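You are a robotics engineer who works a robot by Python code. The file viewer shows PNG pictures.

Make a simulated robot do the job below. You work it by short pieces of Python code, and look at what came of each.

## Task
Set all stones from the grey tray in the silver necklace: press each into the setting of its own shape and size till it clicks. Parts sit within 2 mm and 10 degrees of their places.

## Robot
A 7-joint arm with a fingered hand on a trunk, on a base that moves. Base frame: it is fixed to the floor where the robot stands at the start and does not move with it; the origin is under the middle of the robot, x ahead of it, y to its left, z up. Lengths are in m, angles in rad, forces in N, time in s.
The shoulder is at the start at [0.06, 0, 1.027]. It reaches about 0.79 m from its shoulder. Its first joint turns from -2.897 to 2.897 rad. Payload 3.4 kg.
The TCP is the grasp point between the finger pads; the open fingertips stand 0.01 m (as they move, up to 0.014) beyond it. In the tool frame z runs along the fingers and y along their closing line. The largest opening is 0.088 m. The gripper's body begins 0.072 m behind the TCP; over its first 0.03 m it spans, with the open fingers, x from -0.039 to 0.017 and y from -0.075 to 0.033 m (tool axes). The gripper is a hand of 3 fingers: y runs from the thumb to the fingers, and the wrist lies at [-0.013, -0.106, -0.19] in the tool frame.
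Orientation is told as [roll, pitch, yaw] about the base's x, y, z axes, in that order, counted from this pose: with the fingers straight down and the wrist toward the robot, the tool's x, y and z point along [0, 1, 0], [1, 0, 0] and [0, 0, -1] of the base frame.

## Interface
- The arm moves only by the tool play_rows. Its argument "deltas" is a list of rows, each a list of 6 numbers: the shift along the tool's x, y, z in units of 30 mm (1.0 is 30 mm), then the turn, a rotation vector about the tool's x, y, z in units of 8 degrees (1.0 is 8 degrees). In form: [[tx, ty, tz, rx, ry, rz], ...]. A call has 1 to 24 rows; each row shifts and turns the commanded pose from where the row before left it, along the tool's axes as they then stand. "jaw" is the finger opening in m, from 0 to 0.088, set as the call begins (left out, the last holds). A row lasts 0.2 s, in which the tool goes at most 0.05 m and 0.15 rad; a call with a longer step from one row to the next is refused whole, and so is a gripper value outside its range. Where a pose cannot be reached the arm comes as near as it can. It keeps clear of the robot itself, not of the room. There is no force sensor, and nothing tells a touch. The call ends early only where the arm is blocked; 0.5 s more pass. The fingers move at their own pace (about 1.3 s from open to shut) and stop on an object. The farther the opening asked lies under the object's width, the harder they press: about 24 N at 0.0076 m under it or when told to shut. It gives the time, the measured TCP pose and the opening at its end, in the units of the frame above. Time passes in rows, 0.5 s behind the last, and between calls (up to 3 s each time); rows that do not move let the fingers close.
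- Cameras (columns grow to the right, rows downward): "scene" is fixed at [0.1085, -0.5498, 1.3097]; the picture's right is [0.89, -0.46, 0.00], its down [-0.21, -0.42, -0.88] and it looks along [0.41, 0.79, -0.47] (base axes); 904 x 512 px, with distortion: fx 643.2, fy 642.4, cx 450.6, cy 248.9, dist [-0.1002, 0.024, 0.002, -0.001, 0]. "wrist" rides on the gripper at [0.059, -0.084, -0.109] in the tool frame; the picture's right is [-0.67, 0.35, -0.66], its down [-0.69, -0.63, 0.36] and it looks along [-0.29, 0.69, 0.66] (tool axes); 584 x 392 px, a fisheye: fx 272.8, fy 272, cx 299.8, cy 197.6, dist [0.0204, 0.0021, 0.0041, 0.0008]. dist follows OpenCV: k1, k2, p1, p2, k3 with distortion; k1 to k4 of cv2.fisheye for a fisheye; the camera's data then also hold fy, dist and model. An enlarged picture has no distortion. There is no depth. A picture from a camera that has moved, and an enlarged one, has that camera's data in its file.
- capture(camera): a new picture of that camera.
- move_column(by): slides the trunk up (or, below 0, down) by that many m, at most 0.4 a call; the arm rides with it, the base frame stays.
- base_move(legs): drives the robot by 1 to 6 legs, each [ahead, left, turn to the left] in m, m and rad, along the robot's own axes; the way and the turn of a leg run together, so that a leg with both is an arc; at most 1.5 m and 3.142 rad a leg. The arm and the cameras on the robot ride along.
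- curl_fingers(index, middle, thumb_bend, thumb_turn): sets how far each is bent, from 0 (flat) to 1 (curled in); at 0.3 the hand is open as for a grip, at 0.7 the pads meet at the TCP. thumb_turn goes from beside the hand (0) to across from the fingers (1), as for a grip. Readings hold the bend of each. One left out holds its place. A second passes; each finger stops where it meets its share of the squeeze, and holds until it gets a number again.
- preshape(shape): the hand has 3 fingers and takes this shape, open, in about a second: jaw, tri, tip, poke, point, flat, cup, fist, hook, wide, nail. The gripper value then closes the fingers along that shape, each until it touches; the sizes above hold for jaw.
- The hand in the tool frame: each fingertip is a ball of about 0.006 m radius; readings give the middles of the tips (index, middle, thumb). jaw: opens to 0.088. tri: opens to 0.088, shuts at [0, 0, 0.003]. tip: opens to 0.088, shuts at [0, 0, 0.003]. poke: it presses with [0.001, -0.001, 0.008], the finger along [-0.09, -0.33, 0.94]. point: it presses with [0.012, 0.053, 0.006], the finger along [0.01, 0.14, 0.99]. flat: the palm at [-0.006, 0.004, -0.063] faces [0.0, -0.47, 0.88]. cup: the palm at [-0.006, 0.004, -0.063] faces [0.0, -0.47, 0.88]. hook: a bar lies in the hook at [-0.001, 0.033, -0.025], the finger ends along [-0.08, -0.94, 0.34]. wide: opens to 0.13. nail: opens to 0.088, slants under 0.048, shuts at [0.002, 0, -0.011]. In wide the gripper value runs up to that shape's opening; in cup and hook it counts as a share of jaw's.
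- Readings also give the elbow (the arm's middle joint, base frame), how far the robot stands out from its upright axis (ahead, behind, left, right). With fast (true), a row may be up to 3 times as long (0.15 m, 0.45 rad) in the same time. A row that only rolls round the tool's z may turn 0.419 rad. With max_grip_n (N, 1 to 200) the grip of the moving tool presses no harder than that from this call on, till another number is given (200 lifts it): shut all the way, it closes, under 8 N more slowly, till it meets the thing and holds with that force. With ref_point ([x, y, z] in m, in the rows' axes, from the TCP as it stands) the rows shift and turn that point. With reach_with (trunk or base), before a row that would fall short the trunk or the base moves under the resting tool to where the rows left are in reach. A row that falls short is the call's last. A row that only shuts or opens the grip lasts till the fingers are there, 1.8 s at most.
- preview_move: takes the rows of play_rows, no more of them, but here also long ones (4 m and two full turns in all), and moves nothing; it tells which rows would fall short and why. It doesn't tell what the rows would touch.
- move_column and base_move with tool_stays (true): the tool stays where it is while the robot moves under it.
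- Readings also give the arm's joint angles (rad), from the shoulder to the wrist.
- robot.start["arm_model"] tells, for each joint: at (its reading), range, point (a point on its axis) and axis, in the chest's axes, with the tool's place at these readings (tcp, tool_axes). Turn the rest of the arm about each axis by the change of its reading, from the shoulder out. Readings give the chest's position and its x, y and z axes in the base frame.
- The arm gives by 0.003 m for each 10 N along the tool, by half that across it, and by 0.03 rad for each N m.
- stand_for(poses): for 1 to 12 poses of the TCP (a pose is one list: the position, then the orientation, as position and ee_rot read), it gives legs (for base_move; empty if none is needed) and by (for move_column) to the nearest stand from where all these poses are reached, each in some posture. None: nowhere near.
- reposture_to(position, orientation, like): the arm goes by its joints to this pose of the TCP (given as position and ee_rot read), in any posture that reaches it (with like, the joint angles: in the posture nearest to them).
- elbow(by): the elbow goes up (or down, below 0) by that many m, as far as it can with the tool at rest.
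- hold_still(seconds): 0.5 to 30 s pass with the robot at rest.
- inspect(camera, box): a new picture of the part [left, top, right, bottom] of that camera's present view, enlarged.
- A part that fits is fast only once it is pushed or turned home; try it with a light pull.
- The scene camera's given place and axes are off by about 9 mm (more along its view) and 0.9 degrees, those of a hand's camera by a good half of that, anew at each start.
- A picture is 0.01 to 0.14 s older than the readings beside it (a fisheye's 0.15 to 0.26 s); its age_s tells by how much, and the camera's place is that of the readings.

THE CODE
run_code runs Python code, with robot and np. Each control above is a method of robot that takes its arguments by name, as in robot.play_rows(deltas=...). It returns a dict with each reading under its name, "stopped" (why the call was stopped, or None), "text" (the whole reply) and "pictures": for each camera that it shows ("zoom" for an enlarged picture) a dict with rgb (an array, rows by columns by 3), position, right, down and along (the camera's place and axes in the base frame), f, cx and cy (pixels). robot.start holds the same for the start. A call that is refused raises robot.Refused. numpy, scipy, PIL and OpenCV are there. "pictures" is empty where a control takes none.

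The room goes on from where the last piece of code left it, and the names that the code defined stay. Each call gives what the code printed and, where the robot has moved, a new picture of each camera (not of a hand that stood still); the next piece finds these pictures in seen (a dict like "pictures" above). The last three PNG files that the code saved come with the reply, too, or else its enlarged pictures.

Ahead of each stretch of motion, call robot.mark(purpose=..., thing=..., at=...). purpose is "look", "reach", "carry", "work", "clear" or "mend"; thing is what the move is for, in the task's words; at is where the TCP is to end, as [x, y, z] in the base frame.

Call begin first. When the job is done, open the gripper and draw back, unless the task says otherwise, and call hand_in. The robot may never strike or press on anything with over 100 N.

Request:
begin()

```text
The code runs in /workdir/runs/start0.
time_s: 0.0
position: [0.3874, -0.1053, 1.0962]
ee_rot: [0.002, -0.002, 0.0]
finger_gap: 0.0876
shape: jaw
bend: [0.3, 0.3, 0.3, 0.97]
fingertips: [[0.0047, 0.0489, 0.0029], [-0.0095, 0.05, 0.0023], [0.0003, -0.0498, 0.001]]
joint angles: [0.351, -0.361, -0.108, 2.028, 0.298, 0.906, -0.579]
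elbow: [0.0011, 0.0172, 1.2813]
trunk travel left (down, up): [-0.5, 0.09]
robot x, y, heading: [0.0015, -0.0017, 0.003]
stands out: [0.452, 0.245, 0.237, 0.236]
chest position: [-0.0013, 0.0008, 1.0266]
chest axes: [[1.0, 0.0, 0.0007], [0.0, 1.0, -0.0004], [-0.0007, 0.0004, 1.0]]
at 0 s; pictures: scene, wrist
```

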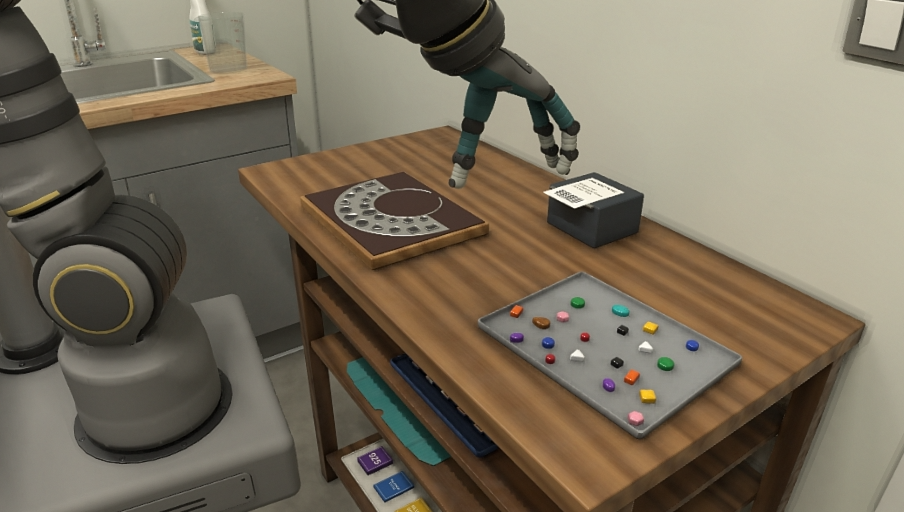

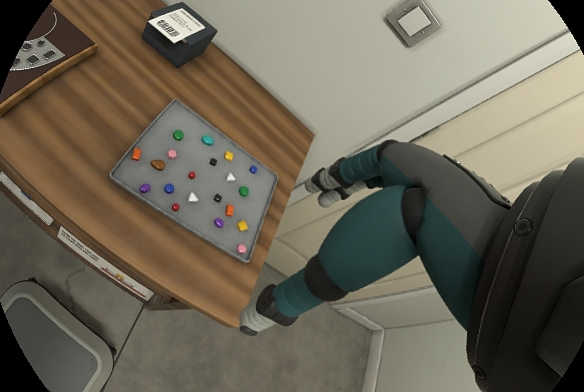

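```python
import numpy as np, cv2, json
from PIL import Image
S=robot.start
print({k:v for k,v in S.items() if k not in('pictures','text')})
for k,p in S['pictures'].items():
    print(k,{a:(b if a!='rgb' else b.shape) for a,b in p.items()})
z1=robot.inspect(camera='scene',box=[320,165,470,250])
z2=robot.inspect(camera='scene',box=[470,265,750,440])
for z in (z1,z2):
    print(z['text']); print({a:(b if a!='rgb' else b.shape) for a,b in z['pictures']['zoom'].items()})
```

```text
{'stopped': None, 'time_s': 0.0, 'position': [0.3874, -0.1053, 1.0962], 'ee_rot': [0.002, -0.002, 0.0], 'finger_gap': 0.0876, 'shape': 'jaw', 'bend': [0.3, 0.3, 0.3, 0.97], 'fingertips': [[0.0047, 0.0489, 0.0029], [-0.0095, 0.05, 0.0023], [0.0003, -0.0498, 0.001]], 'joint angles': [0.351, -0.361, -0.108, 2.028, 0.298, 0.906, -0.579], 'elbow': [0.0011, 0.0172, 1.2813], 'trunk travel left (down, up)': [-0.5, 0.09], 'robot x, y, heading': [0.0015, -0.0017, 0.003], 'stands out': [0.452, 0.245, 0.237, 0.236], 'chest position': [-0.0013, 0.0008, 1.0266], 'chest axes': [[1.0, 0.0, 0.0007], [0.0, 1.0, -0.0004], [-0.0007, 0.0004, 1.0]], 'arm_model': {'at': [0.35011, -0.36198, -0.10786, 2.02755, 0.29897, 0.9053, -0.5791], 'range': [[-2.86234, 2.86234], [-1.46608, 2.05949], [-2.56563, 2.56563], [0.03491, 2.56563], [-2.86234, 2.86234], [-2.00713, 2.00713], [-3.00197, 3.00197]], 'point': [[0.0606, -0.0004, -0.1532], [0.0607, -0.0004, 0.0003], [0.0348, 0.009, 0.0734], [0.003, 0.0167, 0.2559], [0.0946, -0.0287, 0.2803], [0.2841, -0.1197, 0.2597], [0.3262, -0.1197, 0.2038]], 'axis': [[-0.0007, 0.0004, -1.0], [0.3431, 0.9393, 0.0002], [-0.3319, 0.1211, 0.9355], [0.4356, 0.8993, 0.0382], [0.8973, -0.4305, -0.0974], [0.4373, 0.8368, 0.3294], [0.6014, 0.0002, -0.7989]], 'slides': [False, False, False, False, False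, False, False], 'tcp': [0.3899, -0.1069, 0.0699], 'tool_axes': [[0.0001, 1.0, 0.0003], [1.0, -0.0001, -0.0005], [-0.0005, 0.0003, -1.0]]}}
scene {'position': array([ 0.1085, -0.5498,  1.3097]), 'right': array([ 0.8883, -0.4592,  0.    ]), 'down': array([-0.215 , -0.4158, -0.8837]), 'along': array([ 0.4058,  0.785 , -0.4681]), 'f': 643.2, 'cx': 450.6, 'cy': 248.9, 'fy': 642.4, 'dist': array([-0.1002,  0.024 ,  0.002 , -0.001 ,  0.    ]), 'model': 'radial', 'age_s': 0.091, 'rgb': (512, 904, 3)}
wrist {'position': array([ 0.3044, -0.0471,  1.2058]), 'right': array([ 0.3478, -0.6693,  0.6566]), 'down': array([-0.6291, -0.6859, -0.3658]), 'along': array([ 0.6952, -0.2859, -0.6596]), 'f': 272.8, 'cx': 299.8, 'cy': 197.6, 'fy': 272.0, 'dist': array([0.0204, 0.0021, 0.0041, 0.0008]), 'model': 'fisheye', 'age_s': 0.228, 'rgb': (392, 584, 3)}
5.98 times; it has an f, cx and cy of its own
{'position': array([ 0.1085, -0.5498,  1.3097]), 'right': array([ 0.8883, -0.4592,  0.    ]), 'down': array([-0.215 , -0.4158, -0.8837]), 'along': array([ 0.4058,  0.785 , -0.4681]), 'f': 3846.3, 'cx': 786.3, 'cy': 506.0, 'age_s': 0.091, 'rgb': (513, 904, 3)}
2.84 times; it has an f, cx and cy of its own
{'position': array([ 0.1085, -0.5498,  1.3097]), 'right': array([ 0.8883, -0.4592,  0.    ]), 'down': array([-0.215 , -0.4158, -0.8837]), 'along': array([ 0.4058,  0.785 , -0.4681]), 'f': 1826.8, 'cx': -14.1, 'cy': -45.9, 'age_s': 0.091, 'rgb': (513, 904, 3)}
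at 0 s; pictures: 002_zoom.png, 003_zoom.png
```

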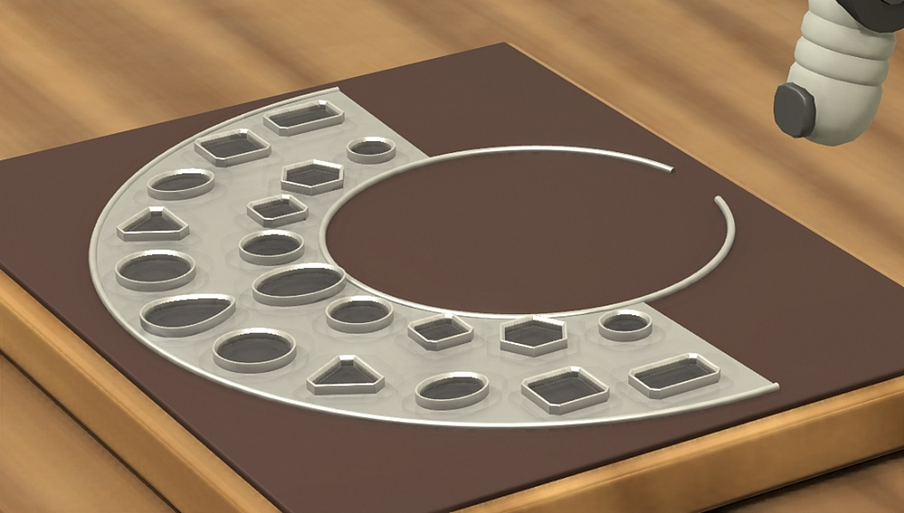

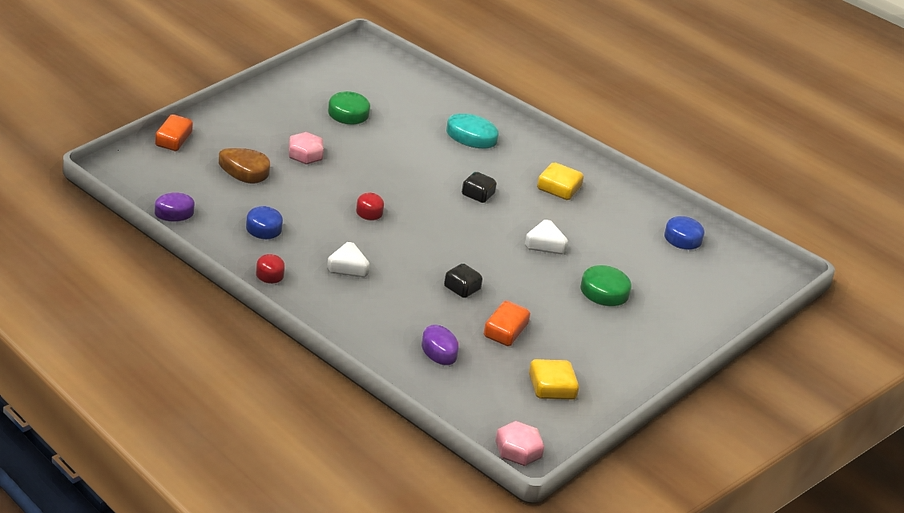

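```python
import os, pickle
print(os.getcwd())
PICS={}
def zoom(cam,box,name=None):
    r=robot.inspect(camera=cam,box=[int(b) for b in box]); p=r['pictures']['zoom']
    if name: PICS[name]=p
    return p
def meta(p): return {a:(np.round(b,4).tolist() if isinstance(b,np.ndarray) and a!='rgb' else b) for a,b in p.items() if a!='rgb'}
PICS['s_neck0']=z1['pictures']['zoom']; PICS['s_tray0']=z2['pictures']['zoom']
p=zoom('wrist',[100,90,290,270],'w_tray0'); print(meta(p),p['rgb'].shape)
p=zoom('wrist',[0,0,110,120],'w_neck0'); print(meta(p))
p=zoom('scene',[440,110,590,195],'s_hand0'); print(meta(p))
```

```text
/workdir/runs/start0
{'position': [0.3044, -0.0471, 1.2058], 'right': [0.3478, -0.6693, 0.6566], 'down': [-0.6291, -0.6859, -0.3658], 'along': [0.6952, -0.2859, -0.6596], 'f': 644.7, 'cx': 607.0, 'cy': 349.3, 'age_s': 0.228} (584, 584, 3)
{'position': [0.3044, -0.0471, 1.2058], 'right': [0.3478, -0.6693, 0.6566], 'down': [-0.6291, -0.6859, -0.3658], 'along': [0.6952, -0.2859, -0.6596], 'f': 325.2, 'cx': 697.2, 'cy': 697.2, 'age_s': 0.228}
{'position': [0.1085, -0.5498, 1.3097], 'right': [0.8883, -0.4592, 0.0], 'down': [-0.215, -0.4158, -0.8837], 'along': [0.4058, 0.785, -0.4681], 'f': 3807.4, 'cx': 66.0, 'cy': 832.9, 'age_s': 0.091}
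at 0 s; pictures: 004_zoom.png, 005_zoom.png, 006_zoom.png
```

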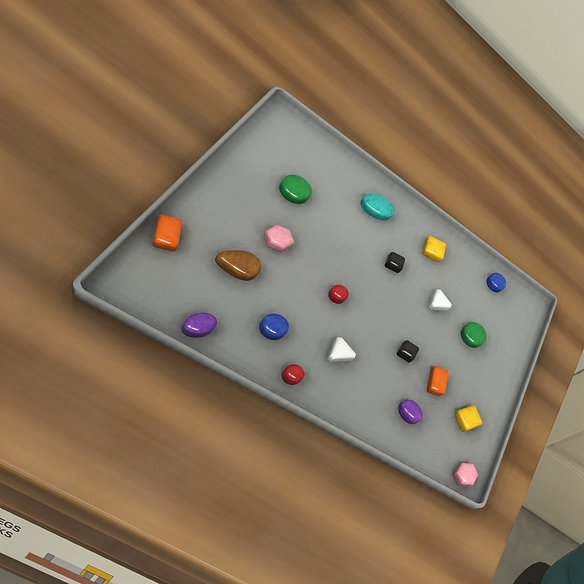

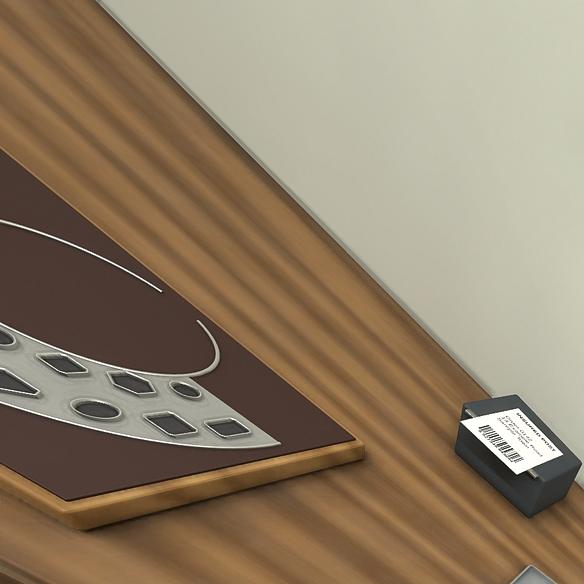

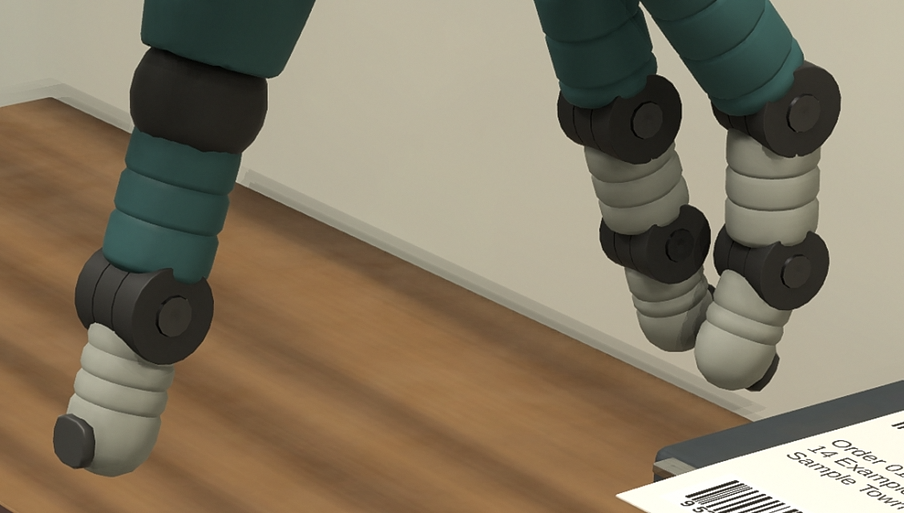

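```python
from scipy.spatial.transform import Rotation as Rot
from scipy.optimize import least_squares
R0=np.array([[0,1,0],[1,0,0],[0,0,-1.]]).T
def Rof(e): return Rot.from_euler('xyz',e).as_matrix()@R0
def eof(R): return Rot.from_matrix(R@R0.T).as_euler('xyz')
def camR(p):
    M=np.array([p['right'],p['down'],p['along']]).T
    u,s,v=np.linalg.svd(M); return u@v
def ray(p,uv):
    d=np.array([(uv[0]-p['cx'])/p['f'],(uv[1]-p['cy'])/p['f'],1.]); d=camR(p)@d
    return np.array(p['position']),d/np.linalg.norm(d)
def tri(rays):
    A=np.zeros((3,3));b=np.zeros(3)
    for o,d in rays:
        P=np.eye(3)-np.outer(d,d);A+=P;b+=P@o
    x=np.linalg.solve(A,b)
    return x,[np.linalg.norm(np.cross(x-o,d)) for o,d in rays]
st={'orangeA':((174,128),(167,231)),'greenA':((349,103),(296,187)),'pinkA':((306,143),(279,236)),'brown':((244,160),(238,262)),
'purpleA':((174,202),(199,322)),'blueA':((264,217),(274,324)),'redA':((270,264),(293,372)),'redB':((370,202),(339,292)),'whiteA':((348,256),(342,348)),
'teal':((472,126),(378,204)),'blackA':((479,182),(395,260)),'yellowA':((561,176),(435,246)),'whiteB':((547,233),(441,298)),'blueB':((684,228),(497,281)),
'greenB':((606,280),(474,333)),'blackB':((463,275),(408,349)),'orangeB':((507,318),(438,379)),'purpleB':((440,340),(411,410)),'yellowB':((554,374),(470,417)),'pinkB':((520,437),(467,473))}
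for k,(a,b) in st.items():
    x,e=tri([ray(PICS['s_tray0'],a),ray(PICS['w_tray0'],b)]); print(k,x.round(4),np.round(e,4))
for k,a,b in [('rect',(674,371),(228,427)),('sq',(565,385),(172,424)),('oval',(452,386),(97,409)),('small',(625,321),(186,388)),('hex',(533,331),(133,383)),('ssq',(440,326),(60,363)),('tip',(718,199),(199,321)),('tip2',(672,169),(161,291))]:
    x,e=tri([ray(PICS['s_neck0'],a),ray(PICS['w_neck0'],b)]); print(k,x.round(4),np.round(e,4))
def proj(p,X):
    c=(np.atleast_2d(X)-p['position'])@camR(p)
    return np.c_[c[:,0]/c[:,2]*p['f']+p['cx'],c[:,1]/c[:,2]*p['f']+p['cy']]
R=Rof(S['ee_rot']); T=np.array(S['position'])+np.array(S['fingertips'])@R.T
print(T, proj(PICS['s_hand0'],T))
```

```text
orangeA [0.5194 0.0603 0.8262] [0.0054 0.0054]
greenA [0.6101 0.0435 0.8216] [0.0063 0.0063]
pinkA [0.5706 0.0244 0.8223] [0.0058 0.0058]
brown [0.5362 0.0257 0.8231] [0.0055 0.0055]
purpleA [0.4897 0.0119 0.8243] [0.0044 0.0044]
blueA [ 0.5202 -0.0144  0.8223] [0.0048 0.0048]
redA [ 0.5045 -0.042   0.8209] [0.0044 0.0044]
redB [ 0.5706 -0.0253  0.82  ] [0.0053 0.0053]
whiteA [ 0.5392 -0.052   0.8197] [0.0041 0.0041]
teal [0.6541 0.0032 0.818 ] [0.0063 0.0063]
blackA [ 0.6262 -0.0344  0.8178] [0.006 0.006]
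yellowA [ 0.6653 -0.0468  0.8161] [0.0059 0.0059]
whiteB [ 0.63   -0.0769  0.8163] [0.0049 0.0049]
blueB [ 0.6875 -0.1014  0.8145] [0.0058 0.0058]
greenB [ 0.6291 -0.1135  0.8153] [0.0055 0.0055]
blackB [ 0.5753 -0.084   0.8176] [0.0052 0.0052]
orangeB [ 0.5741 -0.1138  0.8163] [0.0049 0.0049]
purpleB [ 0.5399 -0.1124  0.8173] [0.0044 0.0044]
yellowB [ 0.5679 -0.149   0.8161] [0.0044 0.0044]
pinkB [ 0.5316 -0.1702  0.8162] [0.0039 0.0039]
rect [0.498  0.2802 0.8636] [0.0055 0.0055]
sq [0.4677 0.2808 0.8666] [0.0045 0.0045]
oval [0.441  0.2909 0.8685] [0.0037 0.0037]
small [0.4987 0.3111 0.8654] [0.0051 0.0051]
hex [0.4714 0.3092 0.8696] [0.0045 0.0045]
ssq [0.4483 0.3178 0.873 ] [0.0044 0.0044]
tip [0.5559 0.3729 0.8652] [0.0068 0.0068]
tip2 [0.5491 0.3901 0.8697] [0.007 0.007]
[[ 0.43630568 -0.10059421  1.09340721]
 [ 0.43740454 -0.11479538  1.09398101]
 [ 0.3376021  -0.104998    1.095101  ]] [[616.87881841 403.95655296]
 [676.93895602 429.90934346]
 [ 60.78742536 520.17370885]]
at 0 s; pictures: none, as the robot has not moved
```

```python
boxes={'s_t1':[495,285,645,370],'s_t2':[575,290,725,375],'s_t3':[560,345,710,430]}
for k,b in boxes.items():
    p=zoom('scene',b,k)
```

```text
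at 0 s; pictures: 007_zoom.png, 008_zoom.png, 009_zoom.png
```

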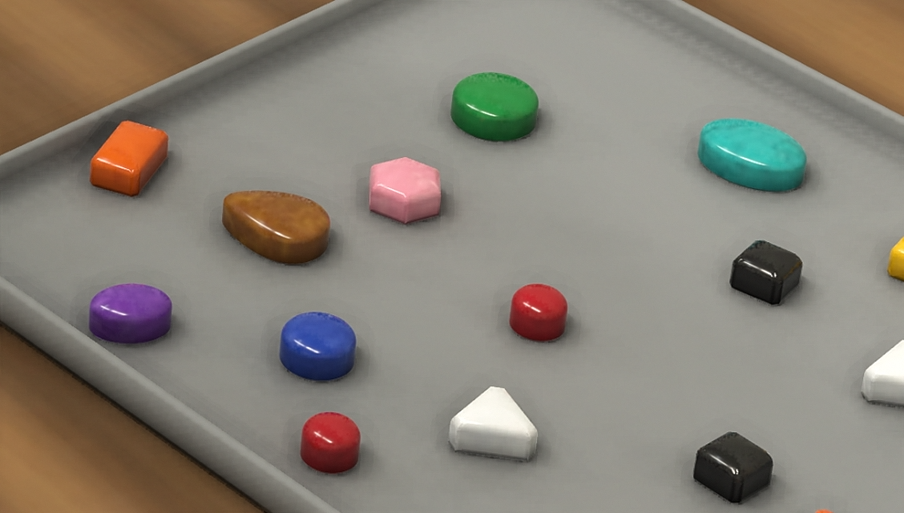

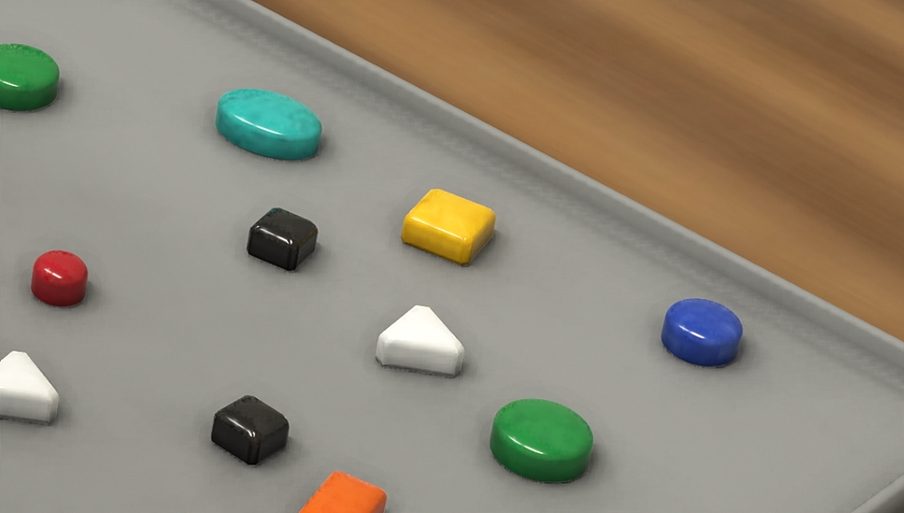

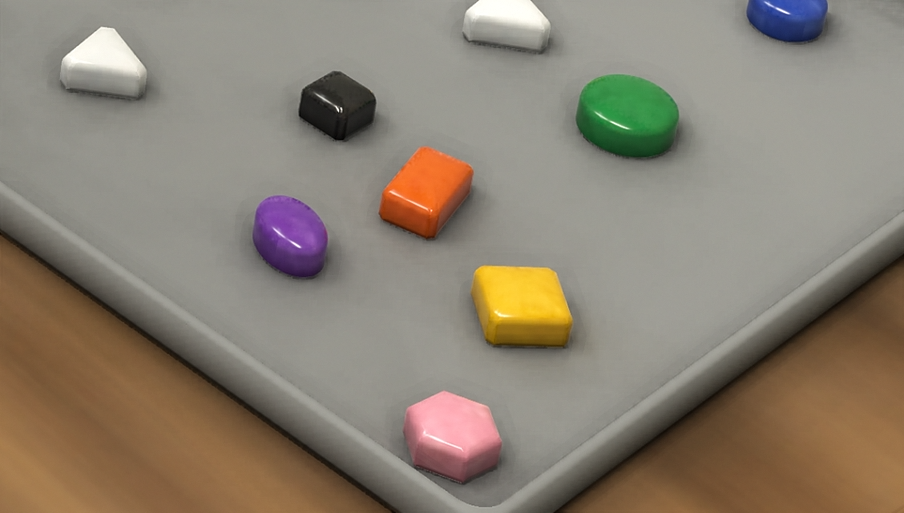

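```python
p=zoom('wrist',[290,150,370,230],'w_f0'); print(meta(p), proj(p,T))
p=zoom('wrist',[220,275,300,355],'w_th0'); print(meta(p), proj(p,T))
```

```text
{'position': [0.3044, -0.0471, 1.2058], 'right': [0.3478, -0.6693, 0.6566], 'down': [-0.6291, -0.6859, -0.3658], 'along': [0.6952, -0.2859, -0.6596], 'f': 1929.2, 'cx': 71.1, 'cy': 348.5, 'age_s': 0.228} [[ 155.02229347  293.32597595]
 [ 259.71090476  386.53885189]
 [-312.37485261 1364.37628044]]
{'position': [0.3044, -0.0471, 1.2058], 'right': [0.3478, -0.6693, 0.6566], 'down': [-0.6291, -0.6859, -0.3658], 'along': [0.6952, -0.2859, -0.6596], 'f': 1552.3, 'cx': 553.3, 'cy': -453.6, 'age_s': 0.228} [[ 620.82673448 -497.99489816]
 [ 705.06275526 -422.99264473]
 [ 244.74307811  363.80864095]]
at 0 s; pictures: 010_zoom.png, 011_zoom.png
```

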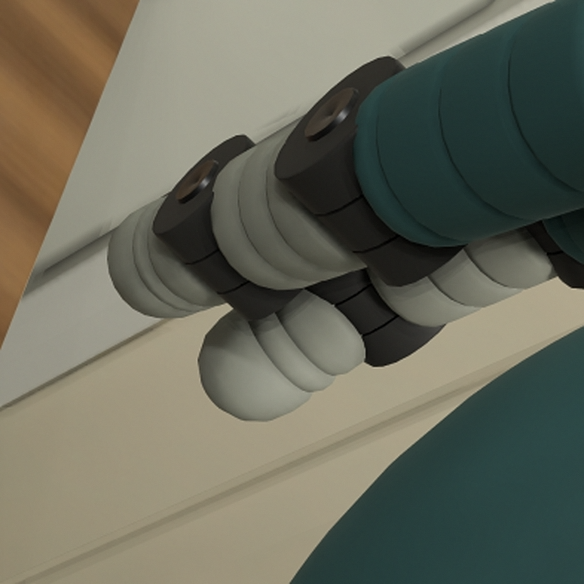

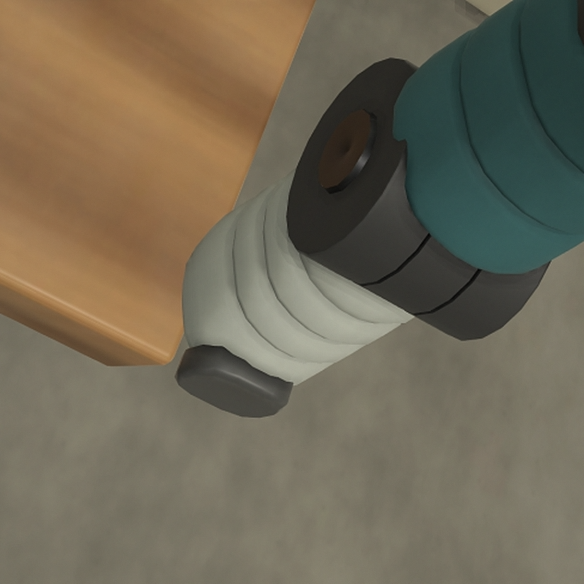

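```python
neck0=[('rect',(674,371),(228,427)),('sq',(565,385),(172,424)),('oval',(452,386),(97,409)),('small',(625,321),(186,388)),('hex',(533,331),(133,383)),('ssq',(440,326),(60,363))]
def corr(p,c):  # c: rotvec (camera axes), shift (camera axes)
    R=camR(p); q=dict(p); R2=R@Rot.from_rotvec(c[:3]).as_matrix()
    q['position']=np.array(p['position'])+R@c[3:6]; q['right'],q['down'],q['along']=R2.T; return q
def res(x):
    cs,cw,zt,zn=x[:6],x[6:12],x[12],x[13]; r=[]
    P=x[14:].reshape(-1,2)
    a=corr(PICS['s_tray0'],cs); b=corr(PICS['w_tray0'],cw)
    for i,(k,(u,v)) in enumerate(st.items()):
        X=np.r_[P[i],zt]; r+=list((proj(a,X)[0]-u)/1.5)+list((proj(b,X)[0]-v)/1.2)
    a=corr(PICS['s_neck0'],cs); b=corr(PICS['w_neck0'],cw)
    for i,(k,u,v) in enumerate(neck0):
        X=np.r_[P[20+i],zn]; r+=list((proj(a,X)[0]-u)/2)+list((proj(b,X)[0]-v)/1.5)
    r+=list(((proj(corr(PICS['s_hand0'],cs),T)-[[676,312],[735,349],[115,432]])/5).ravel())
    r+=list(((proj(corr(PICS['w_f0'],cw),T[:2])-[[163,263],[254,365]])/8).ravel())
    r+=list(((proj(corr(PICS['w_th0'],cw),T[2])-[[255,310]])/12).ravel())
    r+=list(cs[:3]/0.01)+list(cs[3:]/0.006)+list(cw[:3]/0.006)+list(cw[3:]/0.003)
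    return np.array(r)
P0=[tri([ray(PICS['s_tray0'],a),ray(PICS['w_tray0'],b)])[0][:2] for a,b in st.values()]+[tri([ray(PICS['s_neck0'],a),ray(PICS['w_neck0'],b)])[0][:2] for k,a,b in neck0]
x0=np.r_[np.zeros(12),0.82,0.865,np.ravel(P0)]
o=least_squares(res,x0,x_scale=0.01)
cov=np.linalg.inv(o.jac.T@o.jac); sd=np.sqrt(np.diag(cov))
print(o.cost,o.x[:14].round(4),sd[:16].round(4)); print(o.fun[-24:].round(1))
CS,CW=o.x[:6].copy(),o.x[6:12].copy(); ZT,ZN=o.x[12:14]
for k,xy in zip(list(st)+[n[0] for n in neck0],o.x[14:].reshape(-1,2)): print(k,xy.round(4))
XY0=dict(zip(list(st),o.x[14:].reshape(-1,2)))
def rectify(p,z,xr,yr,s):
    # picture: up = +x, left = +y ; s m per px
    H=int(round((xr[1]-xr[0])/s));W=int(round((yr[1]-yr[0])/s))
    xx=xr[1]-np.arange(H)*s; yy=yr[1]-np.arange(W)*s
    X=np.stack(np.broadcast_arrays(xx[:,None],yy[None,:],z),-1).reshape(-1,3)
    uv=proj(p,X).reshape(H,W,2).astype(np.float32)
    return cv2.remap(p['rgb'],uv[...,0],uv[...,1],cv2.INTER_CUBIC)
Image.fromarray(rectify(corr(PICS['s_neck0'],CS),ZN,(0.39,0.58),(0.24,0.50),0.00025)).save('a.png')
Image.fromarray(rectify(corr(PICS['s_tray0'],CS),ZT,(0.46,0.72),(-0.22,0.10),0.0003)).save('b.png')
```

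```text
11.303838363547307 [-1.070e-02 -6.700e-03 -9.900e-03 -3.300e-03  6.800e-03  4.600e-03
 -5.600e-03 -1.900e-03  5.000e-04 -1.000e-04  1.500e-03 -3.200e-03
  8.078e-01  8.258e-01] [0.0035 0.0042 0.0037 0.0025 0.002  0.0037 0.0042 0.004  0.0044 0.0008
 0.0009 0.0014 0.0026 0.0045 0.002  0.0022]
[-0.3  1.6  0.1 -0.6 -0.4 -0.7 -0.7  0.6  0.8 -0.7  0.3 -0.  -1.1 -0.7
 -1.  -0.5  1.1  0.8 -0.9 -0.3  0.1 -0.   0.5 -1.1]
orangeA [0.5192 0.0656]
greenA [0.6084 0.0461]
pinkA [0.569  0.0269]
brown [0.5346 0.0286]
purpleA [0.488  0.0148]
blueA [ 0.5179 -0.0129]
redA [ 0.5013 -0.0417]
redB [ 0.5676 -0.0246]
whiteA [ 0.5356 -0.0521]
teal [0.6498 0.0036]
blackA [ 0.622  -0.0344]
yellowA [ 0.6597 -0.0474]
whiteB [ 0.6245 -0.0778]
blueB [ 0.6809 -0.1025]
greenB [ 0.6235 -0.1147]
blackB [ 0.571  -0.0848]
orangeB [ 0.569  -0.1152]
purpleB [ 0.5352 -0.1138]
yellowB [ 0.5627 -0.1505]
pinkB [ 0.5265 -0.1721]
rect [0.5094 0.3166]
sq [0.4788 0.3216]
oval [0.4508 0.3351]
small [0.5108 0.3522]
hex [0.4845 0.3568]
ssq [0.4617 0.3719]
at 0 s; pictures: a.png, b.png
```

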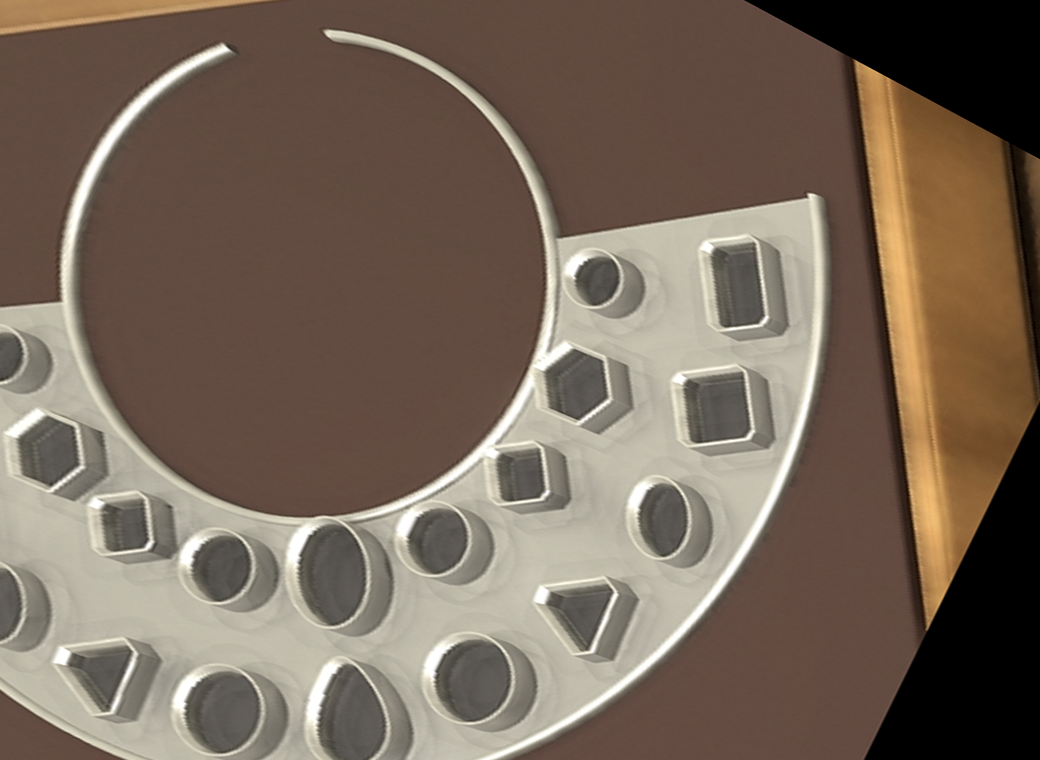

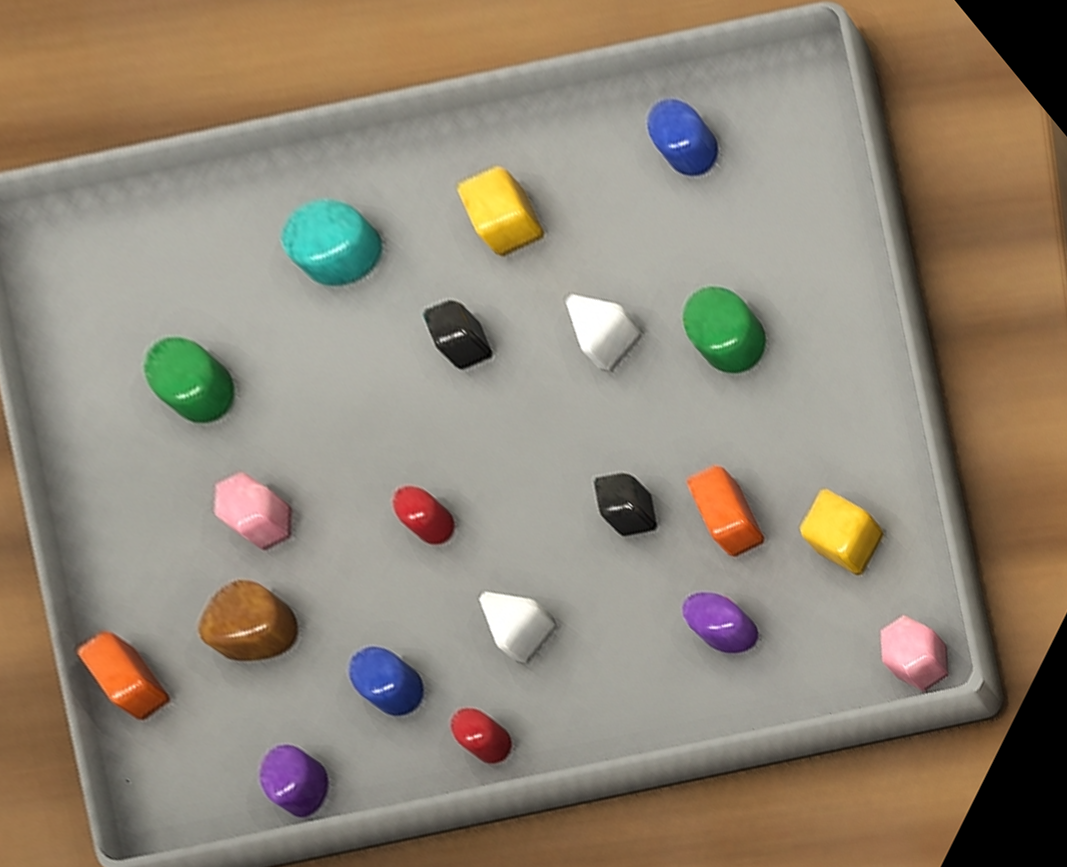

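```python
from scipy.interpolate import CubicSpline, PchipInterpolator
LOG=[]
CMD={'p':np.array(S['position']),'R':Rof([0,0,0])}
def show(r,full=False):
    print('t',r['time_s'],'pos',r['position'],'rot',r['ee_rot'],'gap',r['finger_gap'],'stopped',r['stopped'])
    print('   tips',r['fingertips'],'bend',r['bend'])
    if full: print('   q',r['joint angles'],'elbow',r['elbow'],'trunk',r['trunk travel left (down, up)'],'chest',r['chest position'])
def rows_from(poses,p=None,R=None):
    p=CMD['p'].copy() if p is None else p; R=CMD['R'].copy() if R is None else R; rows=[]
    for q,Q in poses:
        rows.append(list(R.T@(q-p)/0.03)+list(Rot.from_matrix(R.T@Q).as_rotvec()/np.radians(8)))
        p,R=q,Q
    return [[round(float(v),5) for v in r] for r in rows]
def play(poses,**kw):
    global LAST
    rows=rows_from(poses)
    r=robot.play_rows(deltas=rows,**kw); LAST=r
    CMD['p'],CMD['R']=np.array(poses[-1][0]),poses[-1][1]
    LOG.append((CMD['p'].copy(),CMD['R'].copy(),{k:v for k,v in r.items() if k!='pictures'}))
    show(r); print('   meas-cmd mm',((np.array(r['position'])-CMD['p'])*1000).round(1),'rot',(np.array(r['ee_rot'])-eof(CMD['R'])).round(4))
    if r['stopped']: print(r['text'])
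    return r
def ease(n,k=0.3):
    # trapezoid speed profile, n steps, returns s in (0,1]
    t=(np.arange(n)+0.5)/n; v=np.minimum(1,np.minimum(t,1-t)/k); s=np.cumsum(v); return s/s[-1]
def curve(pts,e1,vmax=0.042,wmax=0.125,nmin=3,e0=None,rs=(0,1)):
    # bezier path from CMD through control points pts (last = end), euler angles e0->e1
    C=np.array([CMD['p']]+[np.array(q,float) for q in pts])
    from math import comb
    u=np.linspace(0,1,400); n=len(C)-1
    B=sum(comb(n,i)*(u**i*(1-u)**(n-i))[:,None]*C[i] for i in range(n+1))
    L=np.r_[0,np.cumsum(np.linalg.norm(np.diff(B,axis=0),axis=1))]
    e0=eof(CMD['R']) if e0 is None else np.array(e0); e1=np.array(e1,float)
    for N in range(nmin,60):
        s=np.r_[0,ease(N)]
        P=np.array([np.interp(s*L[-1],L,B[:,j]) for j in range(3)]).T if L[-1]>1e-9 else np.tile(C[0],(N+1,1))
        f=np.clip((s-rs[0])/(rs[1]-rs[0]),0,1)
        E=e0+f[:,None]*(e1-e0)
        if np.linalg.norm(np.diff(P,axis=0),axis=1).max()<=vmax and np.linalg.norm(np.diff(E,axis=0),axis=1).max()<=wmax: break
    return [(P[i],Rof(E[i])) for i in range(1,N+1)]
tgt=np.array([0.5676,-0.0246,0.845]); yaw=np.radians(-25)
ps=curve([[0.52,-0.046,1.02],tgt+[0,0,0.07],tgt],[0,0,yaw])
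print(len(ps), robot.preview_move(deltas=rows_from(ps))['text'])
robot.mark(purpose='reach',thing='small round red stone',at=tgt.tolist())
r=robot.preshape(shape='nail'); show(r,True)
r=play(ps,jaw=0.022); show(r,True)
```

```text
12 every row is in reach
fingertips at the last pose, as now bent (base frame): [[0.616, -0.042, 0.844], [0.611, -0.055, 0.843], [0.524, -0.005, 0.845]]
t 0.9 pos [0.3875, -0.1053, 1.0962] rot [0.0, -0.002, 0.0] gap 0.088 stopped None
   tips [[0.0003, 0.0498, 0.0025], [-0.0077, -0.0028, -0.0352], [0.0003, -0.0498, 0.001]] bend [0.31, 0.9, 0.33, 0.97]
   q [0.351, -0.363, -0.108, 2.028, 0.298, 0.904, -0.579] elbow [0.0011, 0.0172, 1.2813] trunk [-0.5, 0.09] chest [-0.0013, 0.0008, 1.0266]
t 4.0 pos [0.5697, -0.0256, 0.8463] rot [-0.003, -0.005, -0.436] gap 0.0217 stopped None
   tips [[0.0026, 0.0176, -0.0098], [-0.0083, -0.0025, -0.0395], [0.0009, -0.0184, -0.0104]] bend [0.7, 0.93, 0.5, 1.0]
   meas-cmd mm [ 2.1 -1.   1.3] rot [-0.003  -0.005   0.0003]
t 4.0 pos [0.5697, -0.0256, 0.8463] rot [-0.003, -0.005, -0.436] gap 0.0217 stopped None
   tips [[0.0026, 0.0176, -0.0098], [-0.0083, -0.0025, -0.0395], [0.0009, -0.0184, -0.0104]] bend [0.7, 0.93, 0.5, 1.0]
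   q [-0.162, 0.552, -0.171, 1.813, -0.789, 0.274, 1.19] elbow [0.2238, 0.0218, 1.2314] trunk [-0.5, 0.09] chest [0.0, 0.0012, 1.0255]
at 4 s; pictures: scene, wrist
```

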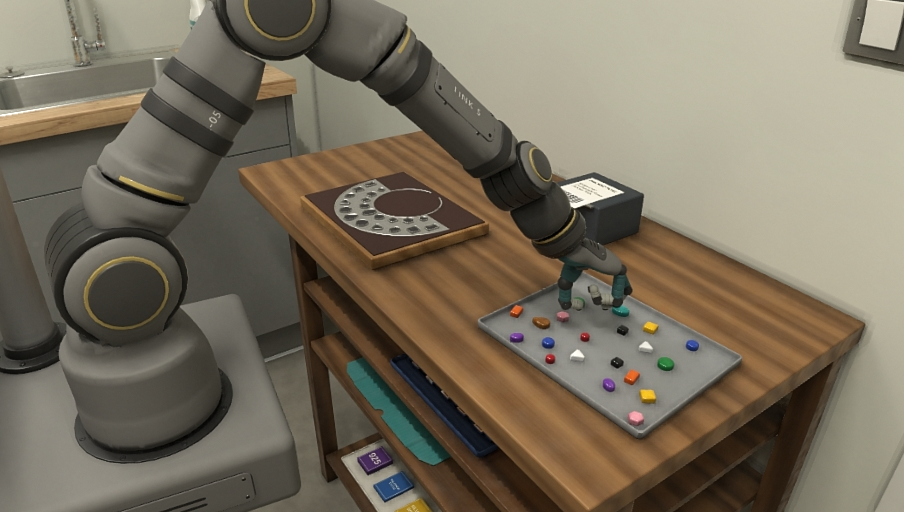

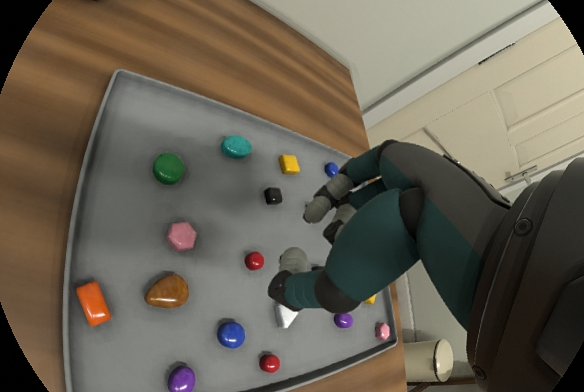

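```python
r1=LAST
print(meta(seen['wrist']))
p=zoom('scene',[520,265,670,350],'s_hand1')
p=zoom('wrist',[235,175,355,295],'w_hand1')
T1=np.array(r1['position'])+np.array(r1['fingertips'])@Rof(r1['ee_rot']).T
print(proj(corr(PICS['s_hand1'],CS),T1),proj(corr(PICS['w_hand1'],CW),T1))
im=PICS['s_hand1']['rgb'][100:330,180:700]
Image.fromarray(im).resize((1300,575),Image.LANCZOS).save('a.png')
Image.fromarray(PICS['w_hand1']['rgb']).resize((1000,1000),Image.LANCZOS).save('b.png')
```

```text
{'position': [0.519, 0.0636, 0.9535], 'right': [0.031, -0.7523, 0.6581], 'down': [-0.8591, -0.3566, -0.3672], 'along': [0.5108, -0.554, -0.6574], 'f': 272.8, 'cx': 299.8, 'cy': 197.6, 'fy': 272.0, 'dist': [0.0204, 0.0021, 0.0041, 0.0008], 'model': 'fisheye', 'age_s': 0.239}
[[502.04259326 228.19351716]
 [434.66683441 138.04652142]
 [335.86196754 232.99801877]] [[391.48360482 177.80245764]
 [609.6232069  290.85878452]
 [298.71482032 421.69599357]]
at 4 s; pictures: a.png, b.png
```

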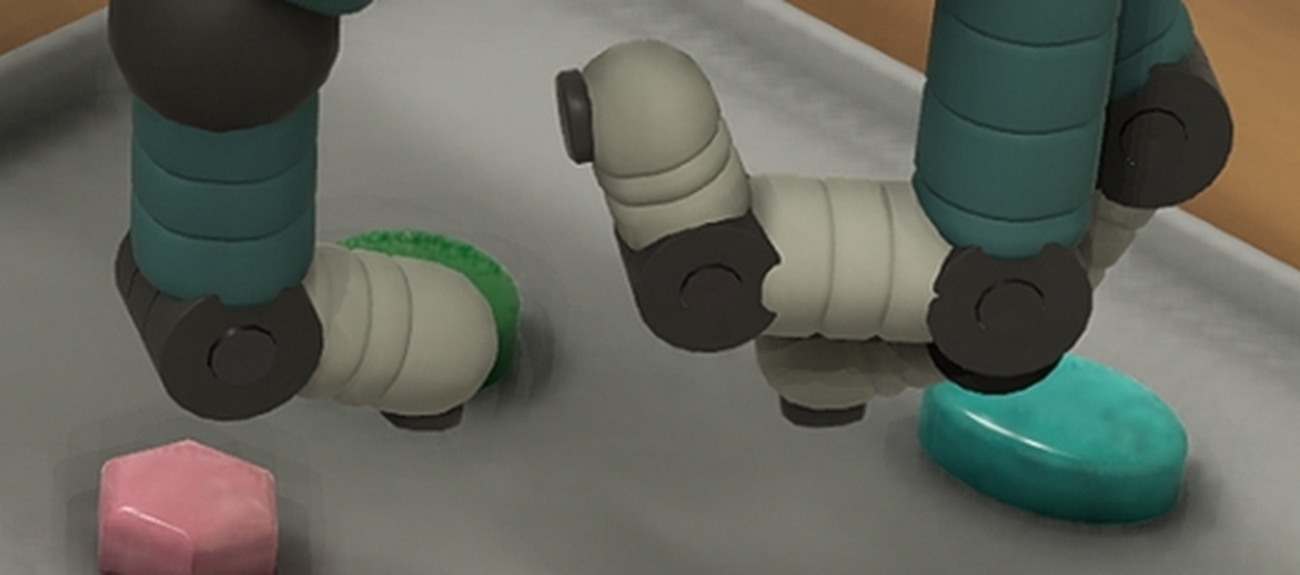

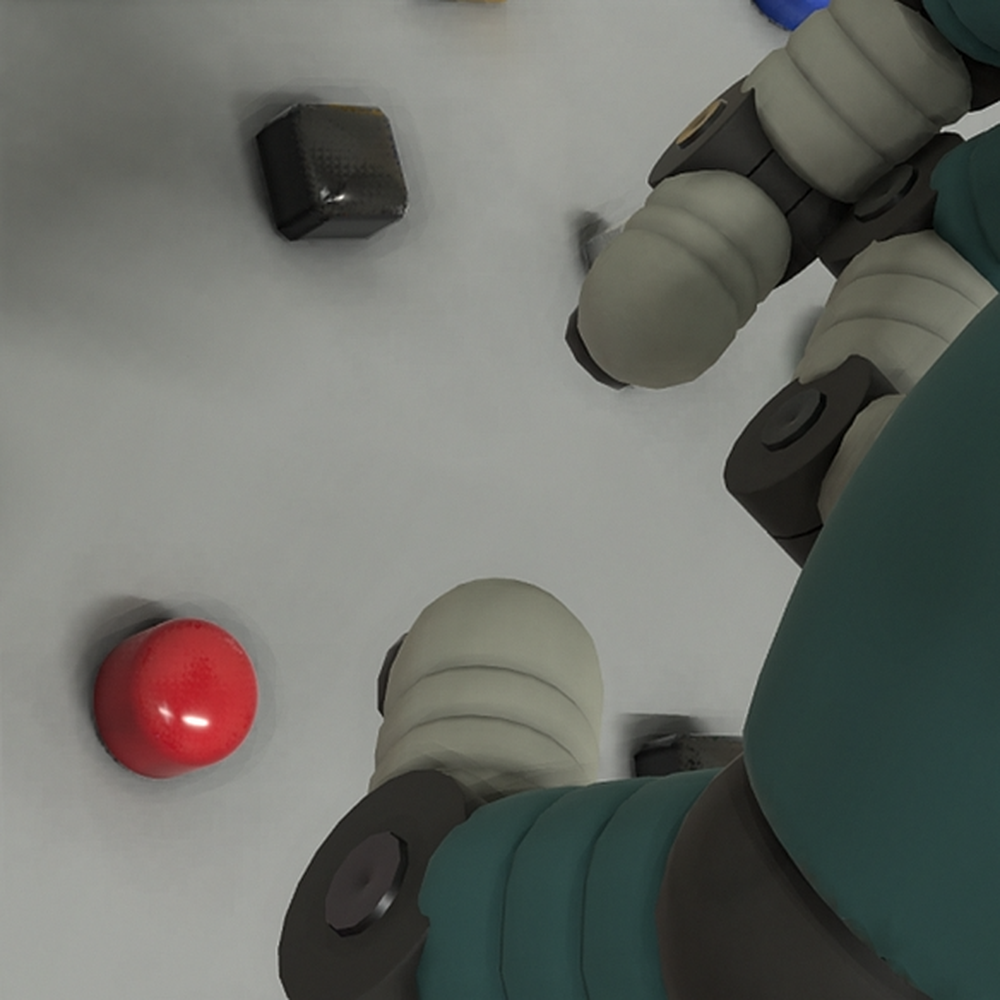

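```python
for r,p in ((S,S['pictures']['wrist']),(r1,seen['wrist'])):
    R=Rof(r['ee_rot']); print(R.T@(p['position']-np.array(r['position'])), (R.T@camR(p)).T.round(4).tolist())
def fproj(p,X):
    c=(np.atleast_2d(X)-p['position'])@camR(p); k=p['dist']
    if p['model']=='fisheye':
        rr=np.hypot(c[:,0],c[:,1]); th=np.arctan2(rr,c[:,2]); td=th*(1+k[0]*th**2+k[1]*th**4+k[2]*th**6+k[3]*th**8)
        return np.c_[c[:,0]/rr*td*p['f']+p['cx'],c[:,1]/rr*td*p['fy']+p['cy']]
    x,y=c[:,0]/c[:,2],c[:,1]/c[:,2]; r2=x*x+y*y; g=1+k[0]*r2+k[1]*r2*r2
    return np.c_[(x*g+2*k[2]*x*y+k[3]*(r2+2*x*x))*p['f']+p['cx'],(y*g+k[2]*(r2+2*y*y)+2*k[3]*x*y)*p['fy']+p['cy']]
W1=seen['wrist']; SC=S['pictures']['scene']
def zoom_at(cam,full,c,X,half=48):
    uv=fproj(corr(full,c),X)[0]; H,Wd=full['rgb'].shape[:2]
    hx,hy=(half,half) if cam=='wrist' else (75,42)
    u=int(np.clip(uv[0],hx,Wd-hx)); v=int(np.clip(uv[1],hy,H-hy))
    return zoom(cam,[u-hx,v-hy,u+hx,v+hy])
V1={}
for k in ['orangeA','greenA','pinkA','brown','purpleA','blueA','redA','redB','teal','blackA','yellowA','blueB','purpleB','pinkB']:
    V1[k]=zoom_at('wrist',W1,CW,np.r_[XY0[k],0.804],half=40)
def crop(p,c,X,h=110,out=220):
    u,v=proj(corr(p,c),X)[0]; M=np.array([[2*h/out,0,u-h],[0,2*h/out,v-h]])
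    return cv2.warpAffine(p['rgb'],M,(out,out),flags=cv2.INTER_CUBIC|cv2.WARP_INVERSE_MAP)
def sheet(ims,n):
    ims=list(ims)
    while len(ims)%n: ims.append(np.zeros_like(ims[0]))
    return np.vstack([np.hstack(ims[i:i+n]) for i in range(0,len(ims),n)])
Image.fromarray(sheet([crop(V1[k],CW,np.r_[XY0[k],0.804],150,300) for k in V1],5)).save('a.png')
print({k:(V1[k]['f'],V1[k]['rgb'].shape) for k in V1})
```

```text
[ 0.05841942 -0.08278063 -0.10964916] [[-0.6679, 0.3491, -0.6573], [-0.6866, -0.6298, 0.3632], [-0.2872, 0.6938, 0.6604]]
[ 0.05912059 -0.08309056 -0.10779464] [[-0.6708, 0.3491, -0.6543], [-0.6849, -0.63, 0.3661], [-0.2844, 0.6937, 0.6617]]
{'orangeA': (835.7, (584, 584, 3)), 'greenA': (1498.9, (584, 584, 3)), 'pinkA': (1548.5, (584, 584, 3)), 'brown': (1316.2, (584, 584, 3)), 'purpleA': (1109.3, (584, 584, 3)), 'blueA': (1369.0, (584, 584, 3)), 'redA': (1354.3, (584, 584, 3)), 'redB': (1794.9, (584, 584, 3)), 'teal': (1782.2, (584, 584, 3)), 'blackA': (1935.1, (584, 584, 3)), 'yellowA': (1920.3, (584, 584, 3)), 'blueB': (1908.8, (584, 584, 3)), 'purpleB': (1516.9, (584, 584, 3)), 'pinkB': (1352.9, (584, 584, 3))}
at 4 s; pictures: a.png
```

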